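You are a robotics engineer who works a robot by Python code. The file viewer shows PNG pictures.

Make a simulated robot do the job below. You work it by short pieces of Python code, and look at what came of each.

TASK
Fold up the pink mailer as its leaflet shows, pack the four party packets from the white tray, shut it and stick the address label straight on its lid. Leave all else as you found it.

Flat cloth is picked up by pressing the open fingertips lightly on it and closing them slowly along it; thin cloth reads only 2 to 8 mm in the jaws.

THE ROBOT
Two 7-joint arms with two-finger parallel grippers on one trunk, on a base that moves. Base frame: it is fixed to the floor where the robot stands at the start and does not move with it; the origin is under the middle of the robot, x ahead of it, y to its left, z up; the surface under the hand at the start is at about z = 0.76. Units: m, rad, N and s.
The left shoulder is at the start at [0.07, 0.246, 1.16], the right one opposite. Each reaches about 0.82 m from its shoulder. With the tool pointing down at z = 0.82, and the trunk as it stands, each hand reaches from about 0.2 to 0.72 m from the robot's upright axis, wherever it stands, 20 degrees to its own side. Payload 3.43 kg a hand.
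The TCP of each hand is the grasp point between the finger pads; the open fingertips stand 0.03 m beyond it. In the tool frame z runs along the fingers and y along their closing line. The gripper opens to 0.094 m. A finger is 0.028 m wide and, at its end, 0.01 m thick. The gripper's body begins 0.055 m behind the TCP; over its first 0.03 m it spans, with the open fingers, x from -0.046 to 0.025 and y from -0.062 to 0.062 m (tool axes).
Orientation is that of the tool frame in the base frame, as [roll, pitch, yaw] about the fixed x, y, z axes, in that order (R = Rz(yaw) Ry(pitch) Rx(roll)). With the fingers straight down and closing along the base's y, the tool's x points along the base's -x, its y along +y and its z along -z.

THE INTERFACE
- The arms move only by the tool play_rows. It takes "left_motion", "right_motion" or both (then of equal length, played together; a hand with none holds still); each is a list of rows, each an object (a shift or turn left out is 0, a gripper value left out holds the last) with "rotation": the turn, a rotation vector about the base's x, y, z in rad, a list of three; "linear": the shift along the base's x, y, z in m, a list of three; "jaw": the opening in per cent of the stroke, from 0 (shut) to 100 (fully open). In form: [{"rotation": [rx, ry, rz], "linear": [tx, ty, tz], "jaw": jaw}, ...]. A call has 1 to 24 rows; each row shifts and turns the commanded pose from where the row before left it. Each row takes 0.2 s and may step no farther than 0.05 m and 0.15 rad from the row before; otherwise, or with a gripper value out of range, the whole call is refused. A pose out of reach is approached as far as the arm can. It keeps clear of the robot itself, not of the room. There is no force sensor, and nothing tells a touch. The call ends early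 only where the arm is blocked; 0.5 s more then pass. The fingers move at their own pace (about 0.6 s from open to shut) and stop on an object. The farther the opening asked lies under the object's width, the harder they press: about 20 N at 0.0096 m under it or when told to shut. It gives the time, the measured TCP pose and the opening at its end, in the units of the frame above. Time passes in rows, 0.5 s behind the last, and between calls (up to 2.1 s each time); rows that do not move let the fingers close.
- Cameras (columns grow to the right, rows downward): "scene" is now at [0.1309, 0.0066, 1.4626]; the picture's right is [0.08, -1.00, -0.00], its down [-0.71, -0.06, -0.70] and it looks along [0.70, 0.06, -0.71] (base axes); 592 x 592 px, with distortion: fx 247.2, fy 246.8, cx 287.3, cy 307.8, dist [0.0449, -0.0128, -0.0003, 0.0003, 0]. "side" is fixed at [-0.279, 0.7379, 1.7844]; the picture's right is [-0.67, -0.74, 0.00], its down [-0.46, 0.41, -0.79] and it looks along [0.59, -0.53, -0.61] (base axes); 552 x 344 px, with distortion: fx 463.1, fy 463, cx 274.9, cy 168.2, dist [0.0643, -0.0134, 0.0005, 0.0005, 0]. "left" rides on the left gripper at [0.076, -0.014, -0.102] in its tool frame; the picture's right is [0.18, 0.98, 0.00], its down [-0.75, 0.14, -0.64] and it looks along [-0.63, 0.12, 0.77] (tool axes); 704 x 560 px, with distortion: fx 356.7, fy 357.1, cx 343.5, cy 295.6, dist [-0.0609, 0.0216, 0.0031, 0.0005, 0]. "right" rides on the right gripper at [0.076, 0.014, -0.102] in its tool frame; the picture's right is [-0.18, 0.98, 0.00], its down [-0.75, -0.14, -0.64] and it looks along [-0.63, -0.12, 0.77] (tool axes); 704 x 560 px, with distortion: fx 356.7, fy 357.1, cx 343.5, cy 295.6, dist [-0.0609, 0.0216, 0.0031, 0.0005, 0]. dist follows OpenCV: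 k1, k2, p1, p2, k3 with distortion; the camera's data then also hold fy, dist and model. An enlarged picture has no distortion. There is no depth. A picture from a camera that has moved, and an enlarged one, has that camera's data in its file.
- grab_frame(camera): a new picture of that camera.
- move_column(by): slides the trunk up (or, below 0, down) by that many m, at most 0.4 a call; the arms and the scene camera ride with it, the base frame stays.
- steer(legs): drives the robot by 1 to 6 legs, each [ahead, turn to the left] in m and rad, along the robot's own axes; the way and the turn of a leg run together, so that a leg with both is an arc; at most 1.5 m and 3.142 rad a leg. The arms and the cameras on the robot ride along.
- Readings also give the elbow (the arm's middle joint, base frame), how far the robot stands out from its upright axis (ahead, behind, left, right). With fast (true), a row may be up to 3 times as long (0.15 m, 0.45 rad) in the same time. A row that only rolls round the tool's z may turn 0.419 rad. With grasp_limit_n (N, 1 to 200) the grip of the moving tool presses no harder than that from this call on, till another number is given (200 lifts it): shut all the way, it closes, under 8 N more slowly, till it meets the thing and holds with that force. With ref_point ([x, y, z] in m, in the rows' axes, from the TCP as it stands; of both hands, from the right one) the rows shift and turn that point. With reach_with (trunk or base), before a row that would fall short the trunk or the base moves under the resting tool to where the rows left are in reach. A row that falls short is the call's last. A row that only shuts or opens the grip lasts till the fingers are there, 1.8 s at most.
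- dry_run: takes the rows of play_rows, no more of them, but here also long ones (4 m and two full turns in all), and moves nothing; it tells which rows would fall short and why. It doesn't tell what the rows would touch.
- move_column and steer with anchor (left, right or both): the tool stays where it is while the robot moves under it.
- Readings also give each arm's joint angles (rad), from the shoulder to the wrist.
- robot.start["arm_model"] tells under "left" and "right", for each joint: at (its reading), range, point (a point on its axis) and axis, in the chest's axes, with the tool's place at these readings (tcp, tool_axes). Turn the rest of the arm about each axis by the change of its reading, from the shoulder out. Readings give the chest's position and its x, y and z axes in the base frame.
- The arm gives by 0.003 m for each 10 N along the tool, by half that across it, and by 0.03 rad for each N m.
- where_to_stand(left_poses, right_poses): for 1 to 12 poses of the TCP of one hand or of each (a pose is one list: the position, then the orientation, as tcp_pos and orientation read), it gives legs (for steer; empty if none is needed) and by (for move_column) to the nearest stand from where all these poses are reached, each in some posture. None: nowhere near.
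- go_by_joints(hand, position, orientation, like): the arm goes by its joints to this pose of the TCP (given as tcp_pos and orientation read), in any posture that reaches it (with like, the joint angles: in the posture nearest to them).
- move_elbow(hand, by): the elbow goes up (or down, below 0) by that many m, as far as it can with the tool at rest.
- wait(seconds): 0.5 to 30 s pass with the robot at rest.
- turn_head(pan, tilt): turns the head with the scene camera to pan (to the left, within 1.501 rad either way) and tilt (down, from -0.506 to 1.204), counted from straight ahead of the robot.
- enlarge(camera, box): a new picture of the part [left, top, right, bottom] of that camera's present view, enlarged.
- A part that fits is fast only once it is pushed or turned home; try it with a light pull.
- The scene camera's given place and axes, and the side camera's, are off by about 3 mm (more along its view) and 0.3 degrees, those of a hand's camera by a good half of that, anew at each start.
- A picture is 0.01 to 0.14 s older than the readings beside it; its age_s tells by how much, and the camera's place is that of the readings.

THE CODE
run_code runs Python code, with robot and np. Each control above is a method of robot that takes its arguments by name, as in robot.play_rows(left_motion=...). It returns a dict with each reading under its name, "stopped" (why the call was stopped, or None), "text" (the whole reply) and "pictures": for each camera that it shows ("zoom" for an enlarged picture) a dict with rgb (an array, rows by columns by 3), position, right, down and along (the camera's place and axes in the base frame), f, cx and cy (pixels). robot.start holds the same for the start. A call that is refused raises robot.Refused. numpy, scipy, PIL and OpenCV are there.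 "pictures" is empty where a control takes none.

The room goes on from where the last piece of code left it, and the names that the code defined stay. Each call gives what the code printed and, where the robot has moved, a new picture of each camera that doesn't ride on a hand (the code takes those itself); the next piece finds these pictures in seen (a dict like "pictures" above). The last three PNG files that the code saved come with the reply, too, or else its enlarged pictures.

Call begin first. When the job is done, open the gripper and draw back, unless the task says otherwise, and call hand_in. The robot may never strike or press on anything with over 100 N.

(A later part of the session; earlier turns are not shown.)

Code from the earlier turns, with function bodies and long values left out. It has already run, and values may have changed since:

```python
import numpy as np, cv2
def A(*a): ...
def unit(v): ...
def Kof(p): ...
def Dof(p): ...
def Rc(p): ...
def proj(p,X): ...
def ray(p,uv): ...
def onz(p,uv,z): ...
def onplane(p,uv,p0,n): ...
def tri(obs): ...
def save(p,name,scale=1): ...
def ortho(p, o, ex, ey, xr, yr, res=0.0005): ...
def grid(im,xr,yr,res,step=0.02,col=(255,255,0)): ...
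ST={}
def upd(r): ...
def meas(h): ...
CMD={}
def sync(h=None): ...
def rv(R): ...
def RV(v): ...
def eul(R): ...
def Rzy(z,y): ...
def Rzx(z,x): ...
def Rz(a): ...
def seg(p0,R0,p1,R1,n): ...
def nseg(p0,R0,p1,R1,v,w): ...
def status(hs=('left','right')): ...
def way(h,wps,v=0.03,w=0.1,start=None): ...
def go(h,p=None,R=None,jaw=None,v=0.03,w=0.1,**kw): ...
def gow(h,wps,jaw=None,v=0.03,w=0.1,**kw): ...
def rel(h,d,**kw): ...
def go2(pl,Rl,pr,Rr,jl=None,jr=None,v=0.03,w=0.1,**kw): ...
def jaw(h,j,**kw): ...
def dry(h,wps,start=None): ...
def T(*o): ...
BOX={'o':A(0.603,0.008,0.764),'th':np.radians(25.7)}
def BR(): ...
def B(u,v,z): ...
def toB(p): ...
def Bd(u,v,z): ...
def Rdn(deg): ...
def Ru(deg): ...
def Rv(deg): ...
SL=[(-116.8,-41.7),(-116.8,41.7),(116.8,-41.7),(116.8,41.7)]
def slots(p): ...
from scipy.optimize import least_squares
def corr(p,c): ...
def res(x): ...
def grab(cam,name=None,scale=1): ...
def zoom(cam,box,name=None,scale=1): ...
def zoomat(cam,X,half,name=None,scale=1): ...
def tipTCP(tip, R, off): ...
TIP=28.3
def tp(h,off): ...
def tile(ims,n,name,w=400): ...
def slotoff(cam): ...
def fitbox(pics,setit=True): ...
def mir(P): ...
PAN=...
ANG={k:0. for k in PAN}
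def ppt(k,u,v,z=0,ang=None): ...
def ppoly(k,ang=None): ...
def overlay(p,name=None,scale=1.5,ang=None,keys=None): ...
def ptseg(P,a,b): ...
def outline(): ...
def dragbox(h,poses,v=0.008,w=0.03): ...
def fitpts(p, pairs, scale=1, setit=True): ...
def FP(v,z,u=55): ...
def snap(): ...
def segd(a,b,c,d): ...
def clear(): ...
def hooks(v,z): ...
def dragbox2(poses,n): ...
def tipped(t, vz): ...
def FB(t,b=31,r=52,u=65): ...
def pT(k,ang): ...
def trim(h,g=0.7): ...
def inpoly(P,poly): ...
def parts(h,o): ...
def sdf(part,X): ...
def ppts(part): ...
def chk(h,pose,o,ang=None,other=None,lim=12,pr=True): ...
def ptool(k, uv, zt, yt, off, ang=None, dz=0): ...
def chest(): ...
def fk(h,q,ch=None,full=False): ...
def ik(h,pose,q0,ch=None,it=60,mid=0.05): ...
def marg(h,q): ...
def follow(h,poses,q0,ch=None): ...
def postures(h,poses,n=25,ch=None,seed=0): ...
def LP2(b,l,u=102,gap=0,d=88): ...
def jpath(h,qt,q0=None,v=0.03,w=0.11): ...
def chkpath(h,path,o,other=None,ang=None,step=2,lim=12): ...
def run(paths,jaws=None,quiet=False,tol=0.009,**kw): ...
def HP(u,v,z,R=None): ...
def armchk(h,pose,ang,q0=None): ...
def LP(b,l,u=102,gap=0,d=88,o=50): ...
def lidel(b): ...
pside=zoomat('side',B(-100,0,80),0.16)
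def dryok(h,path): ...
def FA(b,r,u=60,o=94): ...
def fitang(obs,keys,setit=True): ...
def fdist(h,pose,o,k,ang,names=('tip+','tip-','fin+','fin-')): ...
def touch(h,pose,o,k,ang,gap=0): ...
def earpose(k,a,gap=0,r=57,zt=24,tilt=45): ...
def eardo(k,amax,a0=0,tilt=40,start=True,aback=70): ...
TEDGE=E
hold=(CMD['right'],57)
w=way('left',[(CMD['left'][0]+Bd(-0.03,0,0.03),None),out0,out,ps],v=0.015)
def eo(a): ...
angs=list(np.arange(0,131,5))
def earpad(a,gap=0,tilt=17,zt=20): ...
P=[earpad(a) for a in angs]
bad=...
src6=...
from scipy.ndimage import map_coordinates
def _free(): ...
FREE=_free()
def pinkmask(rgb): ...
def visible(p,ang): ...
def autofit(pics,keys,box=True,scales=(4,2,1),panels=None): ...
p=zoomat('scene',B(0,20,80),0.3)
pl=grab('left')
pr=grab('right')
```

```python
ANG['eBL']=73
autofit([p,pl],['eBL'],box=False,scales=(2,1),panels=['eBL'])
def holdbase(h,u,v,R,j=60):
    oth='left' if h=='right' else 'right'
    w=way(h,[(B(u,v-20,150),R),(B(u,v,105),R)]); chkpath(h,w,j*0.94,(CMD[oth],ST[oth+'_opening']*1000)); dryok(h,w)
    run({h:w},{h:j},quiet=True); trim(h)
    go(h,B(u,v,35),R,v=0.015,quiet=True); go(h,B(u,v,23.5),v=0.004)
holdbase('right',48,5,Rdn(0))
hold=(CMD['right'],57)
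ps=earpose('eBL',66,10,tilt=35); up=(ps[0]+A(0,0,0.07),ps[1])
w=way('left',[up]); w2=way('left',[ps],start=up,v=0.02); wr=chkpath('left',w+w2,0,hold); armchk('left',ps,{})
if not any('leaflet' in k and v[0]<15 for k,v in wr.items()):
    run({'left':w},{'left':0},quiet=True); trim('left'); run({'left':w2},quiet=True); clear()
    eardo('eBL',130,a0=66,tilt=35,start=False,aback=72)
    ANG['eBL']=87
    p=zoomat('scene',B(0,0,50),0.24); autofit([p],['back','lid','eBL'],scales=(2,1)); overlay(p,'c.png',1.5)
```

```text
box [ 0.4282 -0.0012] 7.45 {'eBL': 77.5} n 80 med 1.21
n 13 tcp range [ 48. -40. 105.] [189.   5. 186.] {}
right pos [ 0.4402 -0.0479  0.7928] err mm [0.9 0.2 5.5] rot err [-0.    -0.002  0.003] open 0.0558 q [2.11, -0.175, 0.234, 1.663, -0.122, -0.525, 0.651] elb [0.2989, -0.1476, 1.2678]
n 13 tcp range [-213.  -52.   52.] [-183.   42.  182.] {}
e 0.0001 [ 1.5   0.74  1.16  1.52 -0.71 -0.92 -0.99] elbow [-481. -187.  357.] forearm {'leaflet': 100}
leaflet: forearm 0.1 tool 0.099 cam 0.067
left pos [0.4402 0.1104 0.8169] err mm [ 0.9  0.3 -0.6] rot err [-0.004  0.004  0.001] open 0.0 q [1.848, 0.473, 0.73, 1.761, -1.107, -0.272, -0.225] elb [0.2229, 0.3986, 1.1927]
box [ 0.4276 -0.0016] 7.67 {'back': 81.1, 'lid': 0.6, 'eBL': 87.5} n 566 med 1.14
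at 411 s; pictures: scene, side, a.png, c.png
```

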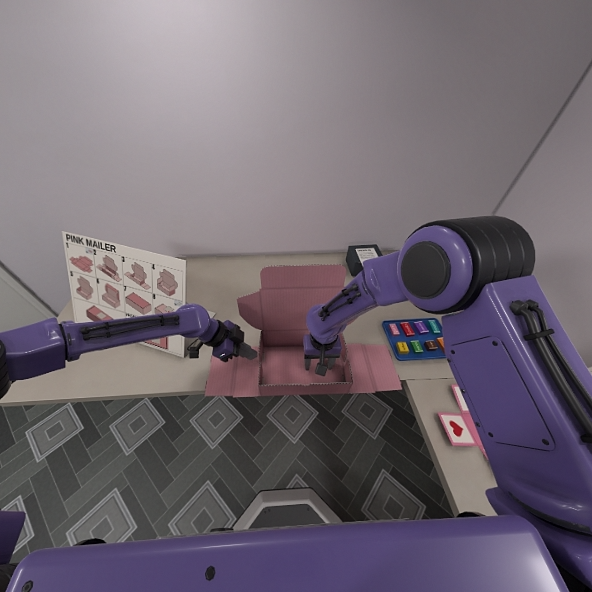

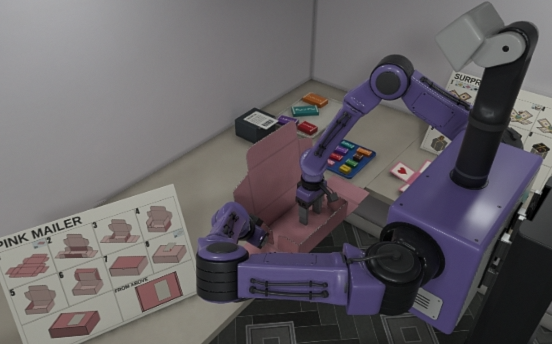

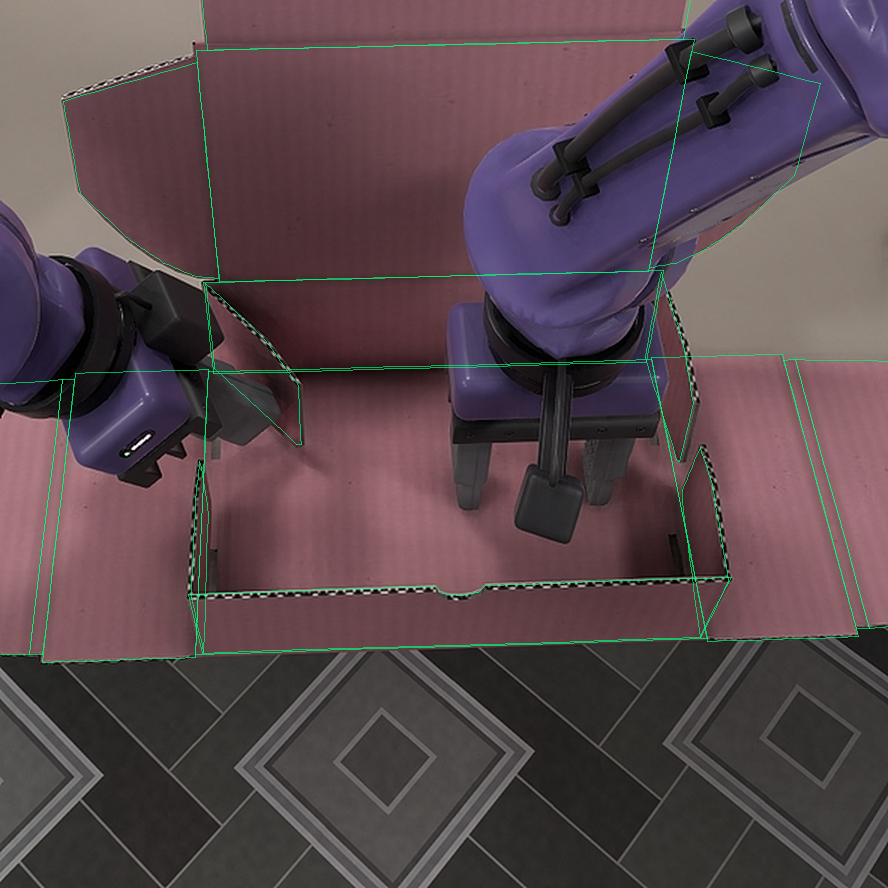

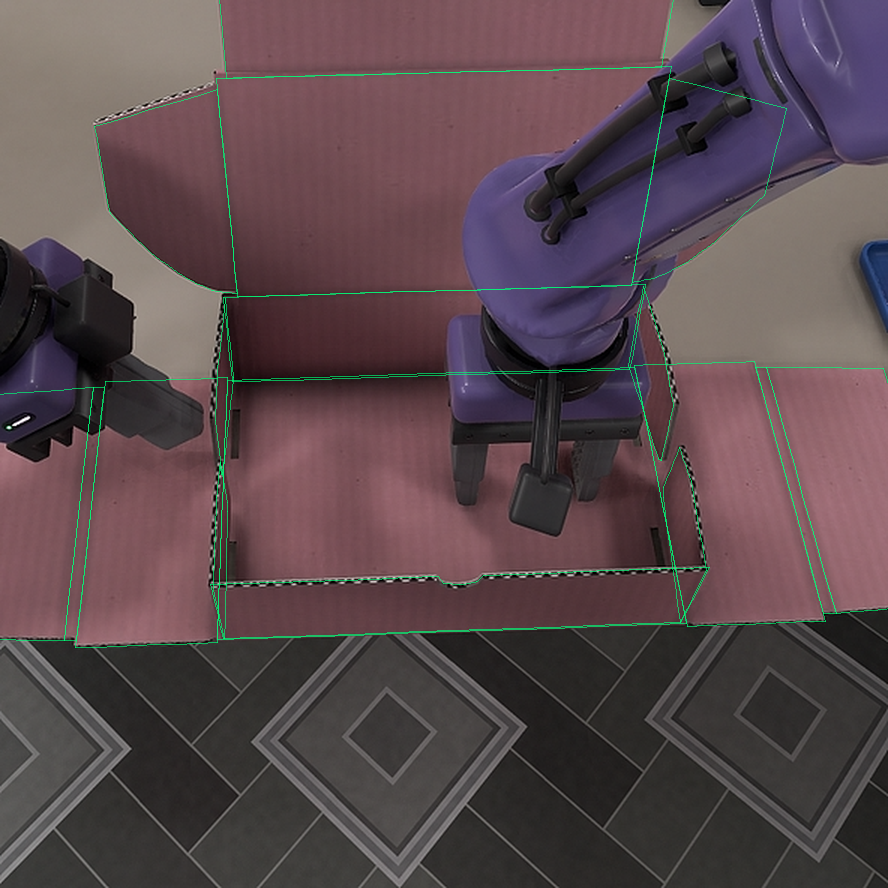

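```python
print(toB(TEDGE))
def sidepose(s,a,gap=0,r=54):
    k='oR' if s>0 else 'oL'; h='right' if s>0 else 'left'
    R=Rz(np.radians(s*np.interp(a,[0,20,90],[5,15,55])))@Ru(62)@Rdn(90*s)
    v=np.interp(a,[0,25,90],[-66,-62,-35])
    tip=B(*ppt(k,s*(123.5+r),v,0,{k:a}))
    return touch(h,(tipTCP(tip,R,(0,10*s,TIP)),R),0,k,{k:a},gap)
hold=(CMD['right'],57)
for a,g in ((0,6),(0,0),(10,0),(20,0),(40,0),(60,0),(75,0),(90,0)):
    ps=sidepose(-1,a,g); W=np.vstack([ppts(parts('left',0)[n]) for n in('tip+','tip-')])@(BR().T@ps[1]).T+toB(ps[0])
    print(a,toB(ps[0]+ps[1][:,2]*TIP/1000).round(),'vmax',W[:,1].max().round(),'zmin',W[:,2].min().round(),end=' '); chk('left',ps,0,{'oL':a},hold)
ps=sidepose(-1,0,6); pre=(ps[0]+Bd(0,-0.03,0.0),ps[1]); up=(pre[0]+A(0,0,0.07),ps[1])
qa=armchk('left',up,{}); armchk('left',ps,{},qa)
w=way('left',[(CMD['left'][0]+Bd(-0.02,-0.03,0.04),None),up,pre]); chkpath('left',w,0,hold); print(dry('left',[w[2],up,pre,ps,sidepose(-1,45),sidepose(-1,90)]))
```

```text
[[-309.4383  -54.4735   -1.8412]
 [ 249.9771  -44.8453   -1.8412]]
0 [-177.  -61.  -37.] vmax -55.0 zmin -46.0 {'fin+/oL': 6.0, 'fin+/sL': 8.1, 'fin+/iL': 11.4, 'tip+/table': -35.0, 'fin+/table': -23.1, 'tip-/table': -43.8, 'fin-/table': -36.3, 'body/table': -40.0, 'rail/table': -11.4, 'motor/table': -8.0, 'neck/table': -5.8, 'cam/table': -6.3}
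0 [-177.  -61.  -30.] vmax -55.0 zmin -39.0 {'tip+/oL': 7.6, 'fin+/oL': -0.0, 'tip+/sL': 8.7, 'fin+/sL': 2.7, 'fin+/iL': 8.4, 'tip+/table': -28.1, 'fin+/table': -16.3, 'tip-/table': -37.0, 'fin-/table': -29.5, 'body/table': -33.2, 'rail/table': -4.6, 'motor/table': -1.2, 'neck/table': 1.0, 'cam/table': 0.5}
10 [-183.  -60.  -21.] vmax -53.0 zmin -29.0 {'tip+/oL': 6.6, 'fin+/oL': -0.0, 'tip+/sL': 10.8, 'fin+/sL': 3.7, 'fin+/iL': 4.2, 'tip+/table': -18.6, 'fin+/table': -6.7, 'tip-/table': -27.4, 'fin-/table': -20.0, 'body/table': -23.7, 'rail/table': 5.0, 'motor/table': 8.3, 'neck/table': 10.5, 'cam/table': 10.0}
20 [-186.  -58.  -10.] vmax -50.0 zmin -19.0 {'tip+/oL': 7.0, 'fin+/oL': -0.0, 'fin+/sL': 5.2, 'fin+/iL': 6.4, 'tip+/table': -8.1, 'fin+/table': 3.8, 'tip-/table': -16.9, 'fin-/table': -9.5, 'body/table': -13.1}
40 [-185.  -52.   17.] vmax -41.0 zmin 8.0 {'tip+/oL': 6.5, 'fin+/oL': -0.0, 'tip+/sL': 8.1, 'fin+/sL': 0.7, 'fin+/iL': 3.3, 'tip-/table': 9.8}
60 [-168.  -44.   43.] vmax -31.0 zmin 34.0 {'tip+/oL': 0.0, 'fin+/oL': 5.0, 'tip-/oL': 6.3, 'fin-/oL': 10.9, 'tip+/sL': 3.3, 'fin+/sL': 0.4, 'tip-/sL': 11.8, 'fin-/sL': 10.9, 'tip+/iL': 5.4, 'fin+/iL': 0.4, 'body/iL': 7.4}
75 [-154.  -38.   55.] vmax -25.0 zmin 46.0 {'tip+/oL': 0.0, 'tip-/oL': 4.9, 'tip+/sL': 3.1, 'fin+/sL': 9.3, 'tip+/iL': 7.2, 'fin+/iL': 7.8}
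90 [-135.  -32.   62.] vmax -18.0 zmin 53.0 {'tip+/eFL': 1.8, 'tip-/eFL': 5.1, 'tip+/oL': 0.0, 'tip-/oL': 2.9, 'tip+/sL': 0.3, 'tip-/sL': 9.7, 'tip+/iL': 5.7}
e 0.0001 [ 1.27  0.71  0.83  2.36 -2.84 -1.96  1.12] elbow [-480. -196.  289.] forearm {'leaflet': 354}
e 0.0000 [ 1.31  0.5   0.68  2.09 -2.84 -1.84  1.31] elbow [-431. -165.  286.] forearm {'leaflet': 313}
n 17 tcp range [-180. -116.  -24.] [-170.   15.   94.] {'tip+/table': (-35.0, 16), 'tip-/table': (-43.8, 16), 'fin-/table': (-36.3, 16), 'body/table': (-40.0, 16), 'fin+/table': (-23.1, 16), 'rail/table': (-11.4, 16), 'motor/table': (-8.0, 16), 'neck/table': (-5.8, 16), 'cam/table': (-6.3, 16)}
every row is in reach
at 411 s; pictures: scene, side
```

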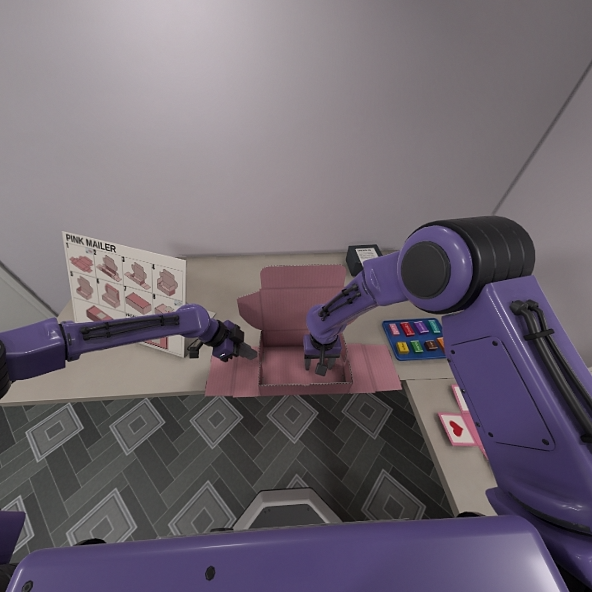

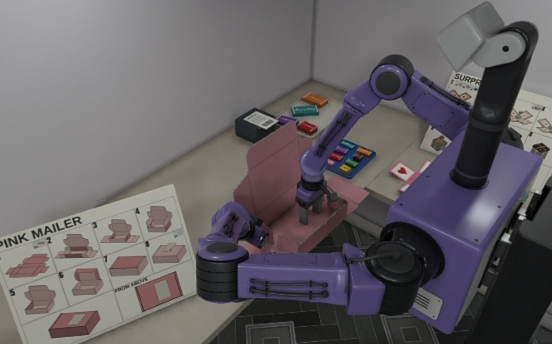

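```python
def sidepose(s,a,gap=0,r=52):
    k='oR' if s>0 else 'oL'; h='right' if s>0 else 'left'
    R=Rz(np.radians(s*np.interp(a,[0,20,90],[10,20,60])))@Ru(55)@Rdn(90*s)
    v=np.interp(a,[0,15,30,90],[-68,-68,-63,-35]); r=np.interp(a,[0,40,90],[r,r-4,r-2])
    tip=B(*ppt(k,s*(123.5+r),v,0,{k:a}))
    return touch(h,(tipTCP(tip,R,(0,-10*s,TIP)),R),0,k,{k:a},gap)
def sidechk(s):
    h='right' if s>0 else 'left'; k='oR' if s>0 else 'oL'; oth='left' if s>0 else 'right'
    for a,g in ((0,6),(0,0),(10,0),(20,0),(40,0),(60,0),(75,0),(90,0)):
        ps=sidepose(s,a,g); W=np.vstack([ppts(parts(h,0)[n]) for n in('tip+','tip-','fin+','fin-')])@(BR().T@ps[1]).T+toB(ps[0])
        lo=W[W[:,2]<2]; o=chk(h,ps,0,{k:a},(CMD[oth],57),pr=False,lim=6)
        print(a,toB(ps[0]+ps[1][:,2]*TIP/1000).round(),'vmax below',lo[:,1].max().round() if len(lo) else None,{k:v for k,v in o.items() if 'table' not in k})
sidechk(-1)
ps=sidepose(-1,0,6); pre=(ps[0]+Bd(0,-0.028,0.0),ps[1]); up=(pre[0]+A(0,0,0.06),ps[1])
qa=armchk('left',up,{}); armchk('left',ps,{},qa)
w=way('left',[(CMD['left'][0]+Bd(-0.02,-0.03,0.04),None),up]); chkpath('left',w,0,hold); print(dry('left',[w[2],up,pre,ps,sidepose(-1,45),sidepose(-1,90)]))
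```

```text
0 [-176.  -74.  -35.] vmax below -66.0 {}
0 [-176.  -74.  -21.] vmax below -66.0 {'tip+/oL': 0.0, 'fin+/oL': 4.3, 'tip+/sL': 5.3}
10 [-178.  -74.  -16.] vmax below -64.0 {'tip+/oL': 5.0, 'fin+/oL': 0.0, 'fin+/sL': 3.4}
20 [-177.  -72.   -6.] vmax below -63.0 {'tip+/oL': 3.0, 'fin+/oL': 0.0, 'fin+/sL': 2.8, 'fin+/iL': 4.0}
40 [-174.  -63.    9.] vmax below -61.0 {'tip+/oL': 4.9, 'fin+/oL': 0.0}
60 [-160.  -53.   29.] vmax below None {'tip+/oL': 0.6, 'fin+/oL': 0.0, 'fin+/sL': 1.7, 'fin+/iL': 5.0, 'body/iL': 1.3}
75 [-148.  -46.   37.] vmax below None {'tip+/oL': 0.0, 'fin+/oL': 5.5, 'tip-/oL': 4.8}
90 [-135.  -38.   41.] vmax below None {'tip+/eFL': 2.3, 'tip+/oL': 0.0, 'tip-/oL': 3.9}
e 0.0000 [ 1.37  0.75  0.77  2.41 -2.84 -1.75  0.99] elbow [-491. -197.  312.] forearm {'leaflet': 361}
e 0.0001 [ 1.44  0.52  0.61  2.18 -2.84 -1.66  1.21] elbow [-437. -159.  318.] forearm {'leaflet': 320}
n 13 tcp range [-181. -124.   41.] [-170.   15.   94.] {}
every row is in reach
at 411 s; pictures: scene, side
```

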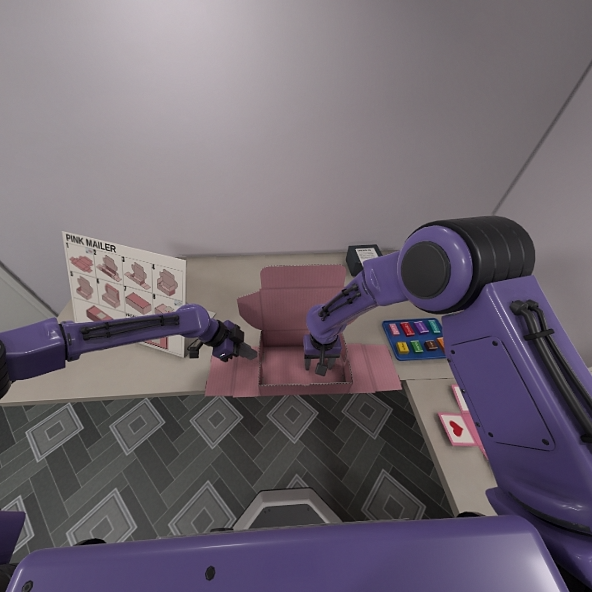

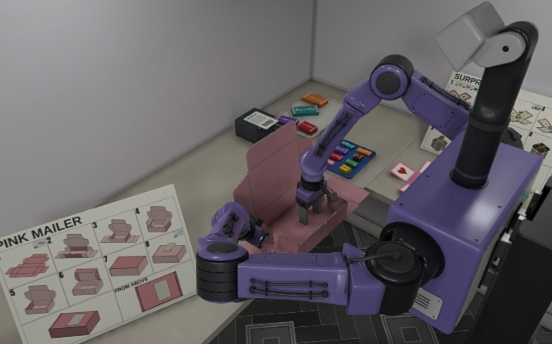

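```python
def sidepose(s,a,gap=0,r=52):
    k='oR' if s>0 else 'oL'; h='right' if s>0 else 'left'
    R=Rz(np.radians(s*np.interp(a,[0,20,60,90],[10,20,50,62])))@Ru(55)@Rdn(90*s)
    v=np.interp(a,[0,15,35,90],[-64,-64,-62,-30]); r=np.interp(a,[0,40,90],[r,r-4,r])
    tip=B(*ppt(k,s*(123.5+r),v,0,{k:a}))
    return touch(h,(tipTCP(tip,R,(0,-10*s,TIP)),R),0,k,{k:a},gap)
sidechk(-1)
ps=sidepose(-1,0,5); pre=(ps[0]+Bd(0,-0.028,0.0),ps[1]); up=(pre[0]+A(0,0,0.06),ps[1])
gow('left',[(CMD['left'][0]+Bd(-0.02,-0.03,0.04),None),up]); trim('left')
gow('left',[pre,ps],v=0.012)
grab('left','a.png',1.2)
gow('left',[sidepose(-1,a) for a in np.arange(0,46,4.5)],v=0.012)
ANG['oL']=45
p=zoomat('scene',B(0,0,50),0.3); overlay(p,'c.png',1.5)
pside=zoomat('side',B(-100,0,50),0.16); overlay(pside,'b.png',1.8)
```

```text
0 [-176.  -70.  -38.] vmax below -62.0 {}
0 [-176.  -70.  -30.] vmax below -62.0 {'tip+/oL': 5.9, 'fin+/oL': 0.0, 'fin+/sL': 3.2}
10 [-178.  -70.  -18.] vmax below -60.0 {'tip+/oL': 5.1, 'fin+/oL': 0.0, 'fin+/sL': 2.2, 'fin+/iL': 5.1}
20 [-178.  -69.   -8.] vmax below -59.0 {'tip+/oL': 3.9, 'fin+/oL': 0.0, 'fin+/sL': 3.6, 'fin+/iL': 4.2}
40 [-174.  -64.   10.] vmax below -60.0 {'tip+/oL': 4.3, 'fin+/oL': 0.0, 'fin+/sL': 5.7}
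60 [-159.  -51.   30.] vmax below None {'tip+/oL': 0.0, 'fin+/oL': 0.5, 'fin+/sL': 1.9, 'fin+/iL': 4.0, 'body/iL': -1.2}
75 [-149.  -42.   38.] vmax below None {'tip+/oL': 0.0}
90 [-134.  -33.   43.] vmax below None {'tip+/eFL': 0.7, 'tip+/oL': 0.0, 'tip-/oL': 3.0}
left pos [0.2848 0.1615 0.8036] err mm [0.7 0.3 0. ] rot err [-0.003  0.002 -0.   ] open 0.0 q [1.367, 0.761, 0.792, 2.4, -2.852, -1.716, 0.965] elb [0.1627, 0.4615, 1.075]
left pos [0.3115 0.1654 0.7437] err mm [-0.3  0.5  0.1] rot err [-0.003  0.002 -0.   ] open 0.0 q [1.503, 0.447, 0.557, 2.178, -2.8, -1.655, 1.283] elb [0.2248, 0.3923, 1.0926]
STOPPED None ['left']
t: 418.8
left_tcp_pos: [0.3153, 0.1721, 0.7827]
left_orientation: [2.186, -0.001, 1.195]
left_opening: 0.0
left_joint angles: [1.957, -0.372, 0.042, 2.288, -2.869, -1.58, 2.073]
left_elbow: [0.2517, 0.1792, 1.2162]
left hand out of reach, approached as far as the arm can: row 9 (row 9: joint 2, 5 at its end (1 is at the shoulder); short by 0.004 m and 0.052 rad)
right_tcp_pos: [0.4406, -0.0474, 0.7928]
right_orientation: [3.133, 0.003, -3.02]
right_opening: 0.0559
right_joint angles: [2.136, -0.164, 0.241, 1.681, -0.115, -0.532, 0.654]
right_elbow: [0.2953, -0.1485, 1.2676]
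left joints allow a turn about the tool's z of: [0.0, -0.873]
trunk travel left (down, up): [-0.722, 0.118]
robot x, y, heading: [-0.0507, -0.0059, 0.145]
stands out: [0.541, 0.272, 0.317, 0.309]
chest position: [-0.0557, -0.0069, 1.1399]
chest axes: [[0.989, 0.1478, 0.0007], [-0.1478, 0.989, -0.0005], [-0.0008, 0.0004, 1.0]]
head pan, tilt: [-0.049, 0.852]
left pos [0.3153 0.1721 0.7827] err mm [ -9.3  -0.5 -11.9] rot err [0.003 0.003 0.167] open 0.0 q [1.957, -0.372, 0.042, 2.288, -2.869, -1.58, 2.073] elb [0.2517, 0.1792, 1.2162]
Traceback (most recent call last):
  File "code72", line 13, in <module>
    gow('left',[sidepose(-1,a) for a in np.arange(0,46,4.5)],v=0.012)
    ~~~^^^^^^^^^^^^^^^^^^^^^^^^^^^^^^^^^^^^^^^^^^^^^^^^^^^^^^^^^^^^^^
  File "code42", line 20, in run
    raise Exception('motion not completed')
Exception: motion not completed
at 419 s; pictures: scene, side, a.png
```

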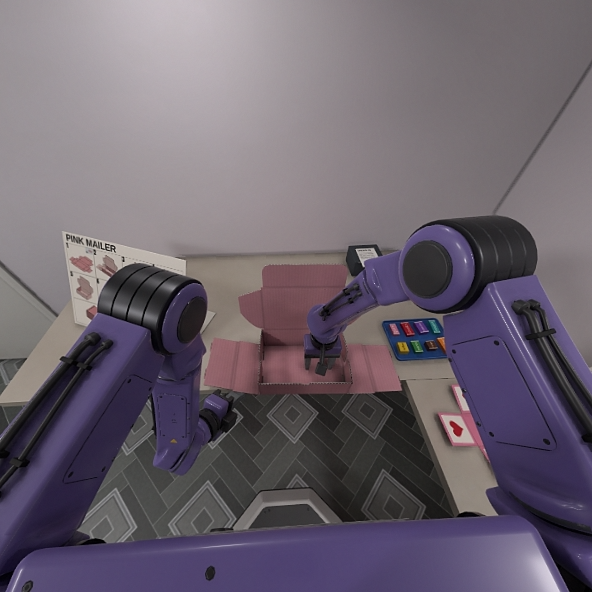

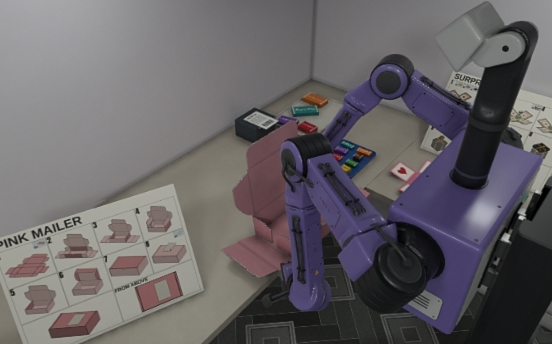

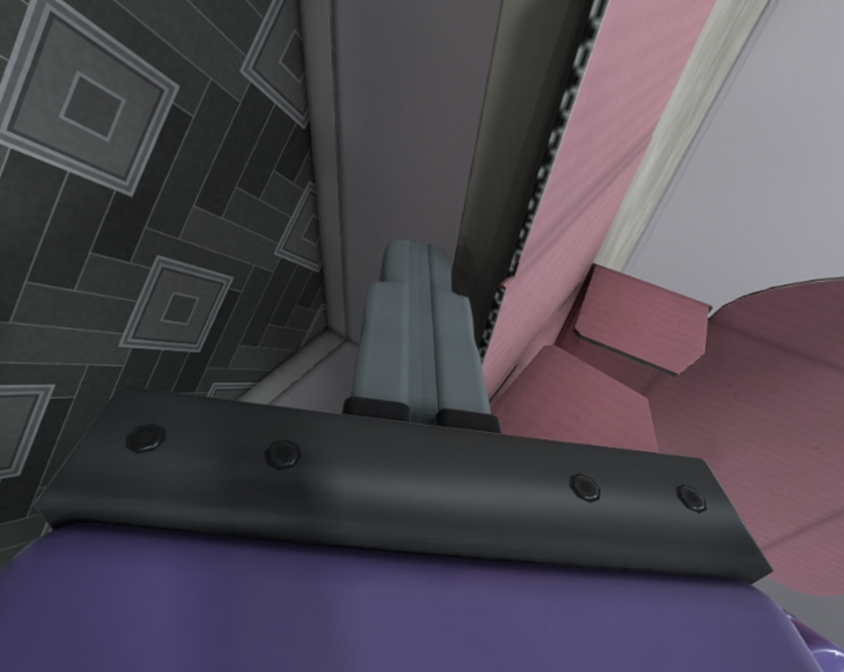

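```python
ANG['oL']=30
p=zoomat('scene',B(0,0,50),0.3); pside=zoomat('side',B(-100,0,50),0.16)
BOX['o']+=Bd(0,0.004,0)
autofit([p],['oL','sL','back']); overlay(p,'c.png',1.5); overlay(pside,'b.png',1.8)
chk('left',CMD['left'],0,lim=8); print(toB(TEDGE))
def sidepose(s,a,gap=0,r=52,yaw=15,tilt=50):
    k='oR' if s>0 else 'oL'; h='right' if s>0 else 'left'
    R=Rz(np.radians(s*yaw))@Ru(tilt)@Rdn(90*s)
    v=np.interp(a,[0,15,35,90],[-64,-64,-62,-55]); r=np.interp(a,[0,40,90],[r,r-4,r])
    tip=B(*ppt(k,s*(123.5+r),v,0,{k:a}))
    return touch(h,(tipTCP(tip,R,(0,-10*s,TIP)),R),0,k,{k:a},gap)
for yaw,tilt in [(15,50),(20,45),(25,40)]:
    print(dry('left',[sidepose(-1,a,yaw=yaw,tilt=tilt) for a in (38,45,52,60)]))
    for a in (40,60): chk('left',sidepose(-1,a,yaw=yaw,tilt=tilt),0,{'oL':a},lim=6)
```

```text
box [ 0.4299 -0.0015] 6.57 {'oL': 22.8, 'sL': -2.9, 'back': 80.5} n 833 med 1.45
{'tip+/oL': -0.7, 'fin+/oL': -1.8, 'tip+/sL': 3.3, 'fin+/sL': -0.7, 'tip+/iL': 5.5, 'fin+/iL': 1.5, 'tip+/table': 4.5, 'tip-/table': -3.7, 'fin-/table': 6.9}
[[-308.4369  -62.7051   -1.8412]
 [ 250.6895  -42.3086   -1.8412]]
every row is in reach
{'tip+/oL': 5.1, 'fin+/oL': 0.0, 'tip-/table': -1.2}
{'tip+/oL': 4.8, 'fin+/oL': 0.0}
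every row is in reach
{'tip+/oL': 5.4, 'fin+/oL': 0.0, 'tip-/table': -0.8}
{'tip+/oL': 5.0, 'fin+/oL': 0.0, 'fin+/sL': 5.6, 'body/iL': 5.1}
left hand would fall short: row 1, 2, 3, 4 (row 1: joint 2, 5 at its end (1 is at the shoulder); short by 0.011 m and 0.279 rad; another posture of the arm reaches the last pose; with reach_with the robot looks for a place from which the rows are in reach)
{'fin+/oL': 0.0, 'fin+/sL': 5.3, 'tip-/table': -0.4}
{'tip+/oL': 5.6, 'fin+/oL': 0.0, 'fin+/sL': 3.6, 'fin+/iL': 6.0, 'body/iL': -3.3}
at 419 s; pictures: scene, side, c.png, b.png
```

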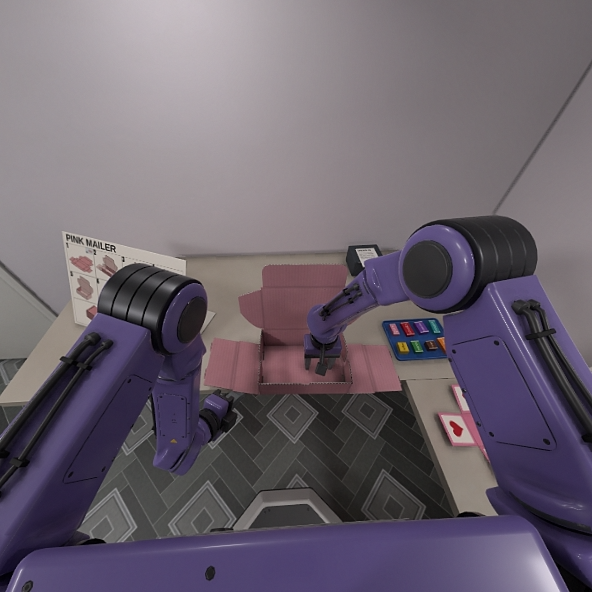

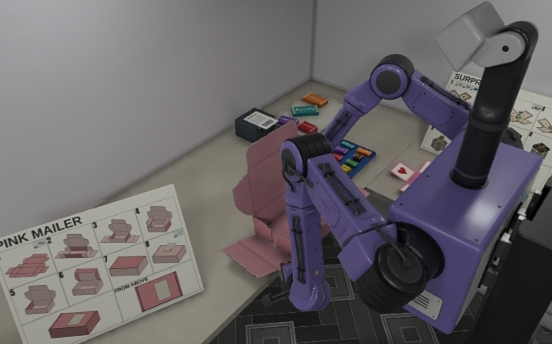

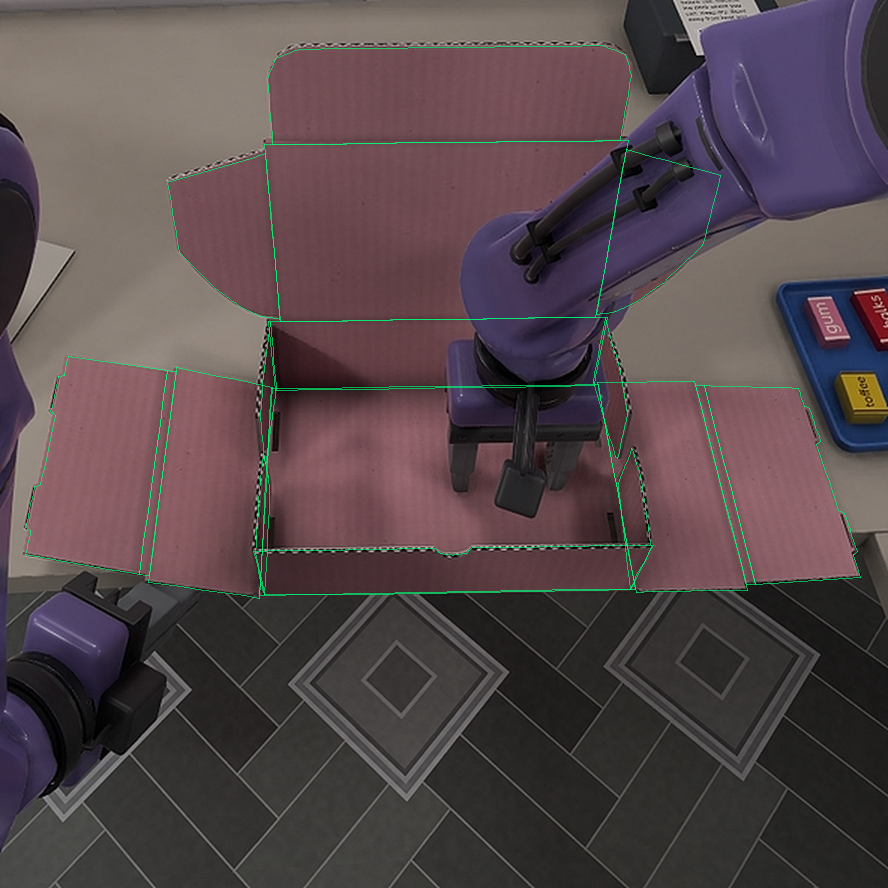

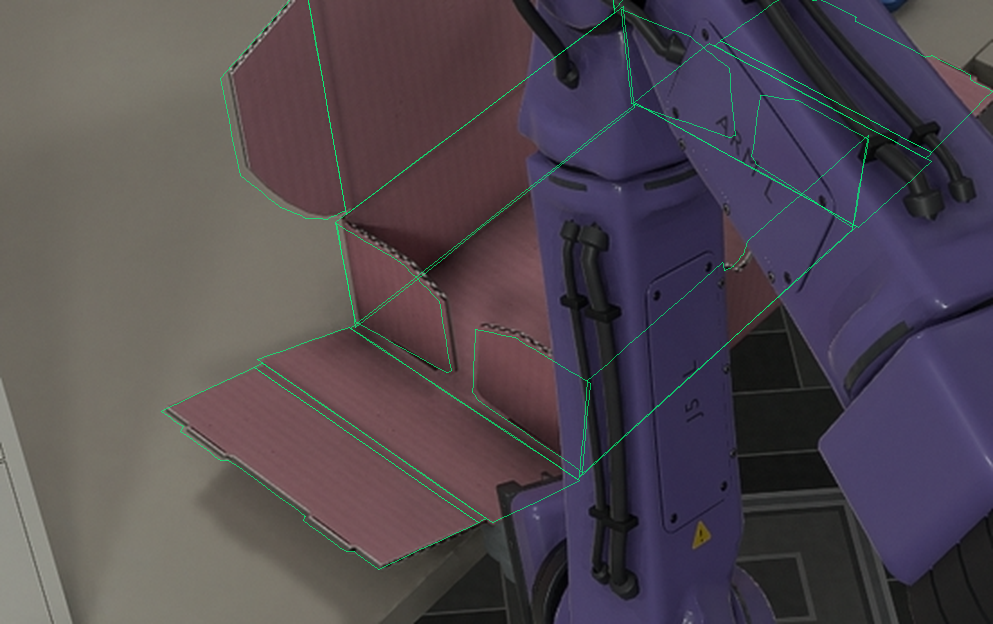

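```python
def vbelow(h,ps):
    W=np.vstack([ppts(parts(h,0)[n]) for n in('tip+','tip-','fin+','fin-')])@(BR().T@ps[1]).T+toB(ps[0]); lo=W[W[:,2]<1]
    return lo[:,1].max().round() if len(lo) else None
ANG['sL']=0
path=way('left',[sidepose(-1,a) for a in (43,48,53,58,63,68)],v=0.006,w=0.05)
print([vbelow('left',ps) for ps in [CMD['left']]+path]); dryok('left',path)
run({'left':path})
ANG['oL']=62
p=zoomat('scene',B(0,0,50),0.3); autofit([p],['oL','back']); overlay(p,'c.png',1.5)
pside=zoomat('side',B(-100,0,50),0.16); overlay(pside,'b.png',1.8)
```

```text
[np.float64(-68.0), np.float64(-69.0), np.float64(-68.0), np.float64(-69.0), np.float64(-69.0), np.float64(-70.0), None, None, None, None, None, None]
left pos [0.3261 0.1554 0.8129] err mm [-0.2  0.4  0. ] rot err [-0.003  0.002 -0.002] open 0.0 q [2.094, -0.152, 0.309, 2.346, -2.641, -1.332, 1.738] elb [0.2476, 0.2317, 1.2614]
box [ 0.4338 -0.0015] 4.53 {'oL': 66.2, 'back': 80.6} n 856 med 1.41
at 422 s; pictures: scene, side, c.png, b.png
```

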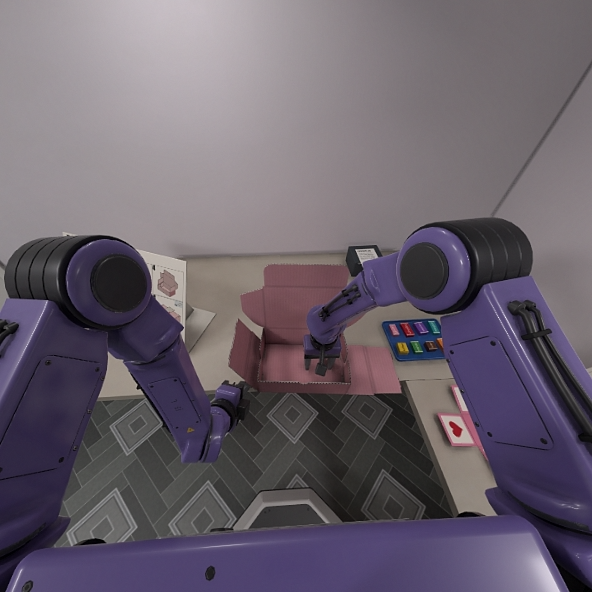

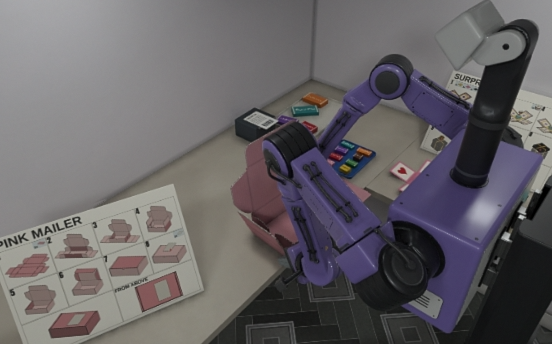

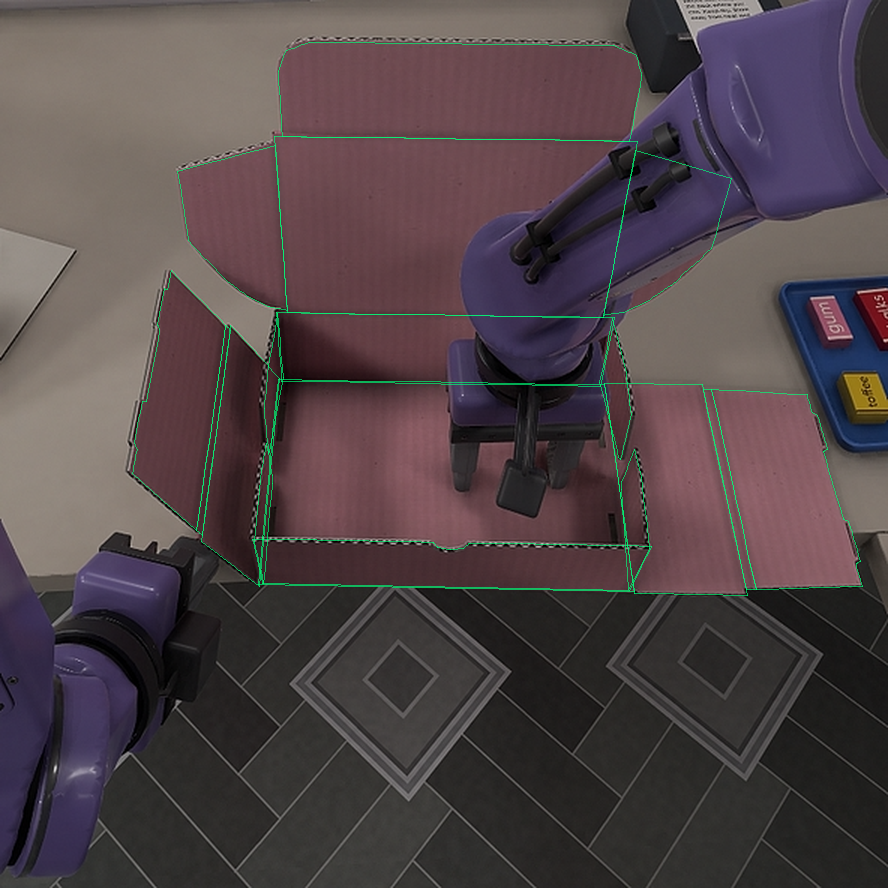

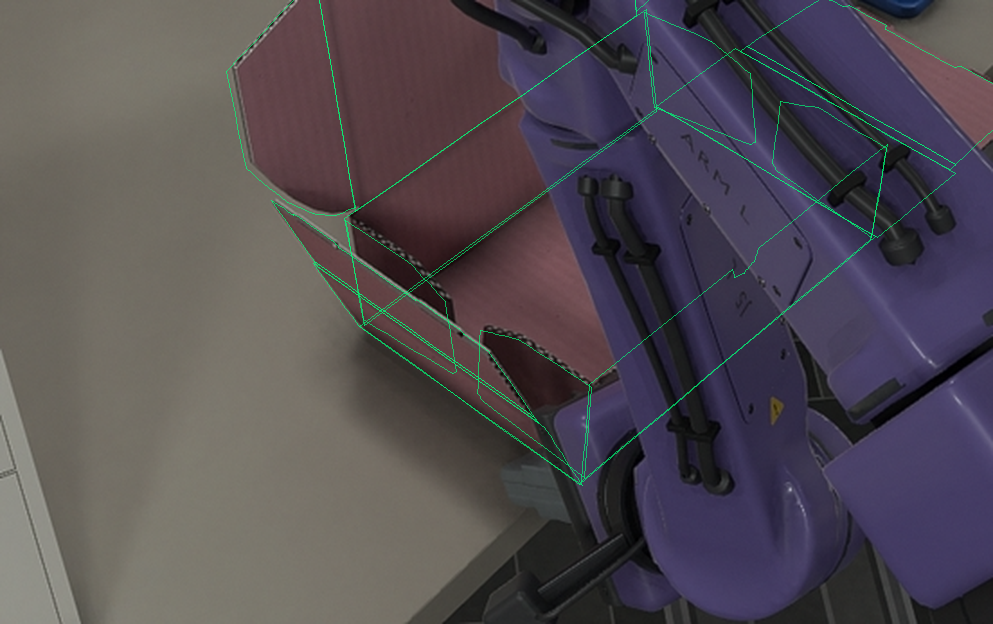

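```python
w=way('left',[sidepose(-1,50),(sidepose(-1,42)[0]+Bd(-0.01,-0.035,0.005),None)],v=0.01); print([vbelow('left',ps) for ps in w]); dryok('left',w); run({'left':w},quiet=True)
ANG['oL']=38
tg=(B(-170,-130,170),Rdn(-30))
qa,e=ik('left',tg,A(2.3,0.4,0.7,2.1,-0.8,-1.0,0.9)); print(qa,e)
go('left',CMD['left'][0]+Bd(0,0.0,0.05),quiet=True)
path=jpath('left',qa); chkpath('left',path,0,(CMD['right'],57)); dryok('left',path); run({'left':path})
rel('right',[0,0,0.012],v=0.005,quiet=True); rel('right',[0,0,0.10],quiet=True)
go('right',B(200,-110,170),Rdn(70),jaw=0)
p=zoomat('scene',B(0,0,50),0.3); autofit([p,grab('left'),grab('right')],['oL','back','front','eBL','eFL']); overlay(p,'c.png',1.5); print(toB(TEDGE))
```

```text
[None, None, None, None, None, None, None]
[ 2.4269  0.4522  0.7002  2.2466 -0.8226 -1.0092  0.9453] 6.119482855321351e-06
n 17 tcp range [-252. -129.   81.] [-169.  -87.  168.] {'tip+/iL': (-5.8, 2), 'tip-/iL': (-2.3, 2), 'fin+/iL': (7.9, 4), 'fin-/iL': (9.9, 4)}
left pos [0.2927 0.1562 0.9322] err mm [ 0.7 -0.5  0.4] rot err [0.005 0.001 0.006] open 0.0 q [2.491, 0.358, 0.639, 2.234, -0.744, -0.915, 0.859] elb [0.1507, 0.3591, 1.3474]
right pos [ 0.3373 -0.211   0.9352] err mm [-2.7 -1.4  1.4] rot err [0.002 0.001 0.001] open 0.0 q [2.819, 0.464, 0.072, 2.382, -0.681, -0.723, -0.283] elb [0.1802, -0.3533, 1.3873]
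box [0.4349 0.0003] 3.48 {'oL': 31.1, 'back': 81.1, 'front': 87.1, 'eBL': 87.7, 'eFL': 89.5} n 1296 med 1.49
[[-303.1023  -84.3162   -1.8412]
 [ 254.1145  -33.8408   -1.8412]]
at 434 s; pictures: scene, side, c.png
```

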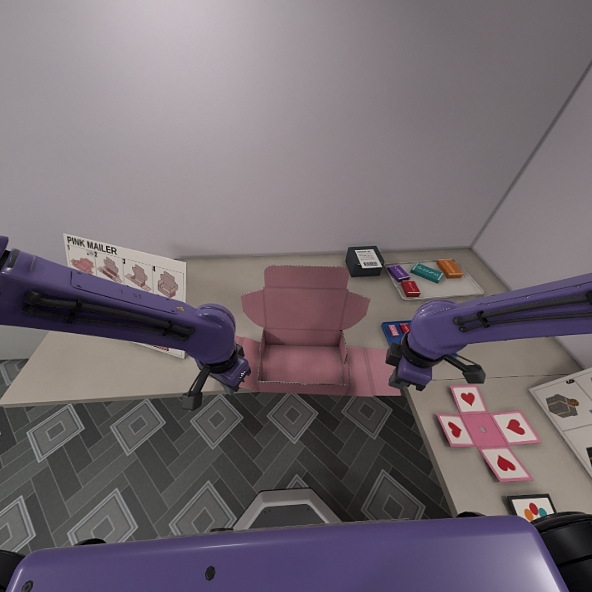

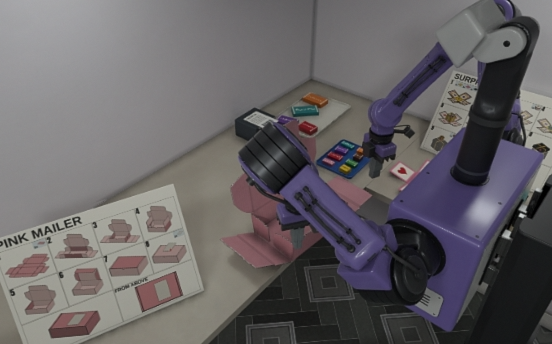

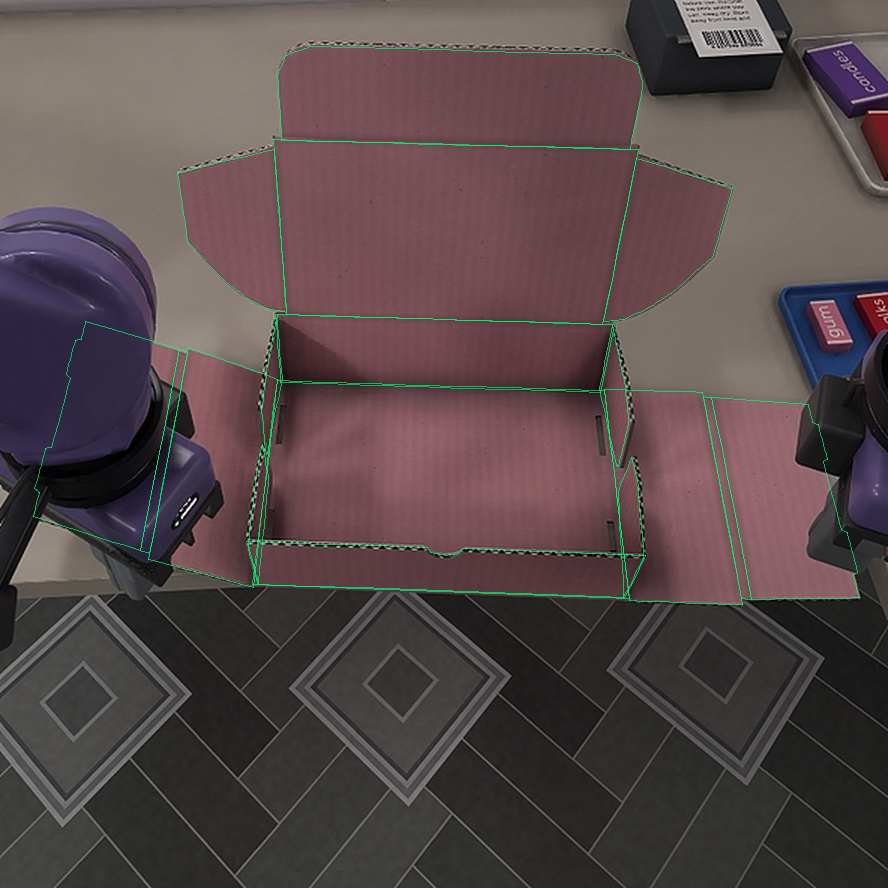

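```python
def safe(h,path,o,ang=None,allow=(),mind=3,step=1):
    oth='left' if h=='right' else 'right'
    wr=chkpath(h,path,o,(CMD[oth],ST[oth+'_opening']*1000),ang,step=step,lim=8)
    bad={k:v for k,v in wr.items() if v[0]<(12 if ('leaflet' in k or 'other' in k) else mind) and not any(a in k for a in allow)}
    if bad: raise Exception('too near '+str(bad))
    dryok(h,path)
def mv(h,wps,j=None,o=None,v=0.03,w=0.1,allow=(),quiet=False,mind=3,tr=False):
    path=way(h,wps,v,w); o=(ST[h+'_opening']*1000 if j is None else j*0.94) if o is None else o
    safe(h,path,o,allow=allow,mind=mind); run({h:path},{h:j},quiet=quiet)
    if tr: trim(h)
def holdbase(h,u,v,R,j=60,z=23.5):
    mv(h,[(B(u,v-20,150),R),(B(u,v,105),R)],j=j,quiet=True,tr=True)
    mv(h,[(B(u,v,36),R)],v=0.015,quiet=True); go(h,B(u,v,z),v=0.004)
holdbase('left',20,0,Rdn(0),100,22.5)
def sidepose(s,a,gap=0,r=52,yaw=8,tilt=56):
    k='oR' if s>0 else 'oL'; h='right' if s>0 else 'left'
    R=Rz(np.radians(s*yaw))@Ru(tilt)@Rdn(90*s)
    v=np.interp(a,[0,15,35,90],[-60,-60,-58,-52]); r=np.interp(a,[0,40,90],[r,r-4,r])
    tip=B(*ppt(k,s*(123.5+r),v,0,{k:a}))
    return touch(h,(tipTCP(tip,R,(0,-10*s,TIP)),R),0,k,{k:a},gap)
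for a in (0,20,40,60,70):
    ps=sidepose(1,a); print(a,vbelow('right',ps),end=' '); chk('right',ps,0,{'oR':a},(CMD['left'],94),lim=6)
ps=sidepose(1,0,5); pre=(ps[0]+Bd(0,-0.032,0.0),ps[1]); up=(pre[0]+A(0,0,0.07),ps[1])
print(dry('right',[up,pre,ps,sidepose(1,20),sidepose(1,45),sidepose(1,70)]))
for x in (pre,ps): print({n:(ppts(pp)@(BR().T@x[1]).T+toB(x[0])).max(0).round()[0] for n,pp in parts('right',0).items() if (ppts(pp)@(BR().T@x[1]).T+toB(x[0]))[:,2].min()<8})
print(toB(A(0.42,-0.30,0.762)),toB(A(0.13,-0.345,0.762)))
```

```text
n 10 tcp range [-142. -119.  105.] [ 20.  -0. 166.] {}
n 5 tcp range [20. -0. 36.] [21.  1. 91.] {'tip+/base': (7.7, 4), 'tip-/base': (7.7, 4)}
left pos [ 0.4357 -0.0178  0.7938] err mm [-0.4  1.8  7.5] rot err [-0.    -0.003  0.002] open 0.0939 q [1.754, -0.26, 0.749, 1.164, -0.665, -1.051, 1.321] elb [0.2628, 0.1912, 1.175]
0 -58.0 {'fin-/oR': 0.0, 'fin-/sR': 3.2, 'tip+/table': -38.4, 'fin+/table': -28.4, 'tip-/table': -30.1, 'fin-/table': -15.9, 'body/table': -24.9, 'rail/table': 1.6}
20 -58.0 {'tip-/oR': 5.6, 'fin-/oR': 0.0, 'tip+/table': -20.4, 'fin+/table': -10.4, 'tip-/table': -12.1, 'fin-/table': 2.1, 'body/table': -7.0}
40 -62.0 {'fin-/oR': 0.0, 'tip+/table': -3.8, 'tip-/table': 4.5}
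60 None {'tip-/oR': 5.3, 'fin-/oR': 0.0}
70 None {'tip-/oR': 4.4, 'fin-/oR': 0.0}
right hand would fall short: row 1, 2, 3, 4, 5, 6 (row 1: joint 4 at its end (1 is at the shoulder); short by 0.098 m and 0.838 rad; another posture of the arm reaches the last pose; with reach_with the robot looks for a place from which the rows are in reach)
{'tip+': np.float64(194.0), 'fin+': np.float64(203.0), 'tip-': np.float64(193.0), 'fin-': np.float64(202.0), 'body': np.float64(220.0), 'rail': np.float64(205.0), 'motor': np.float64(170.0), 'neck': np.float64(236.0), 'cam': np.float64(298.0)}
{'tip+': np.float64(194.0), 'fin+': np.float64(203.0), 'tip-': np.float64(193.0), 'fin-': np.float64(202.0), 'body': np.float64(220.0), 'rail': np.float64(205.0), 'motor': np.float64(170.0), 'neck': np.float64(236.0), 'cam': np.float64(298.0)}
[298.881  -33.0813  -1.8412] [ 326.1702 -325.2804   -1.8412]
at 441 s; pictures: scene, side
```

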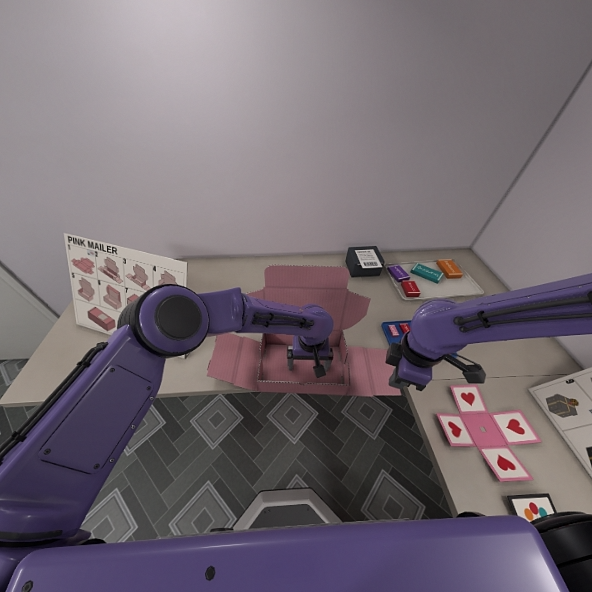

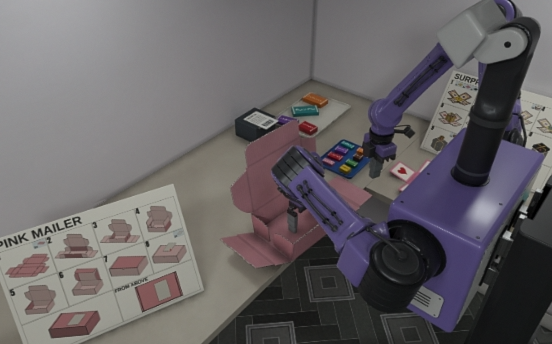

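```python
def sp(a,g=0): return sidepose(1,a,g,r=50,yaw=2,tilt=54)
ps=sp(0,5); pre=(ps[0]+Bd(0,-0.032,0.0),ps[1])
m1=(B(180,-125,70),Ru(10)@Rdn(90)); m2=(B(178,-128,20),Ru(35)@Rdn(90))
print(dry('right',[m1,m2,pre,ps,sp(20),sp(45),sp(70)]))
Q,e=follow('right',[CMD['right'],m1,m2,pre,ps,sp(20),sp(45),sp(70)],A(ST['right_joint angles'])); print(e); print(Q[::3].round(2))
```

```text
every row is in reach
6.887864786744972e-05
[[ 2.8   0.48  0.08  2.37 -0.69 -0.74 -0.27]
 [ 2.47 -0.37 -0.01  2.43 -1.05  0.33 -0.35]
 [ 1.88 -0.36  0.01  2.38 -0.2   1.48 -1.7 ]
 [ 1.8  -0.22 -0.    2.28 -0.32  1.68 -1.91]]
at 441 s; pictures: scene, side
```

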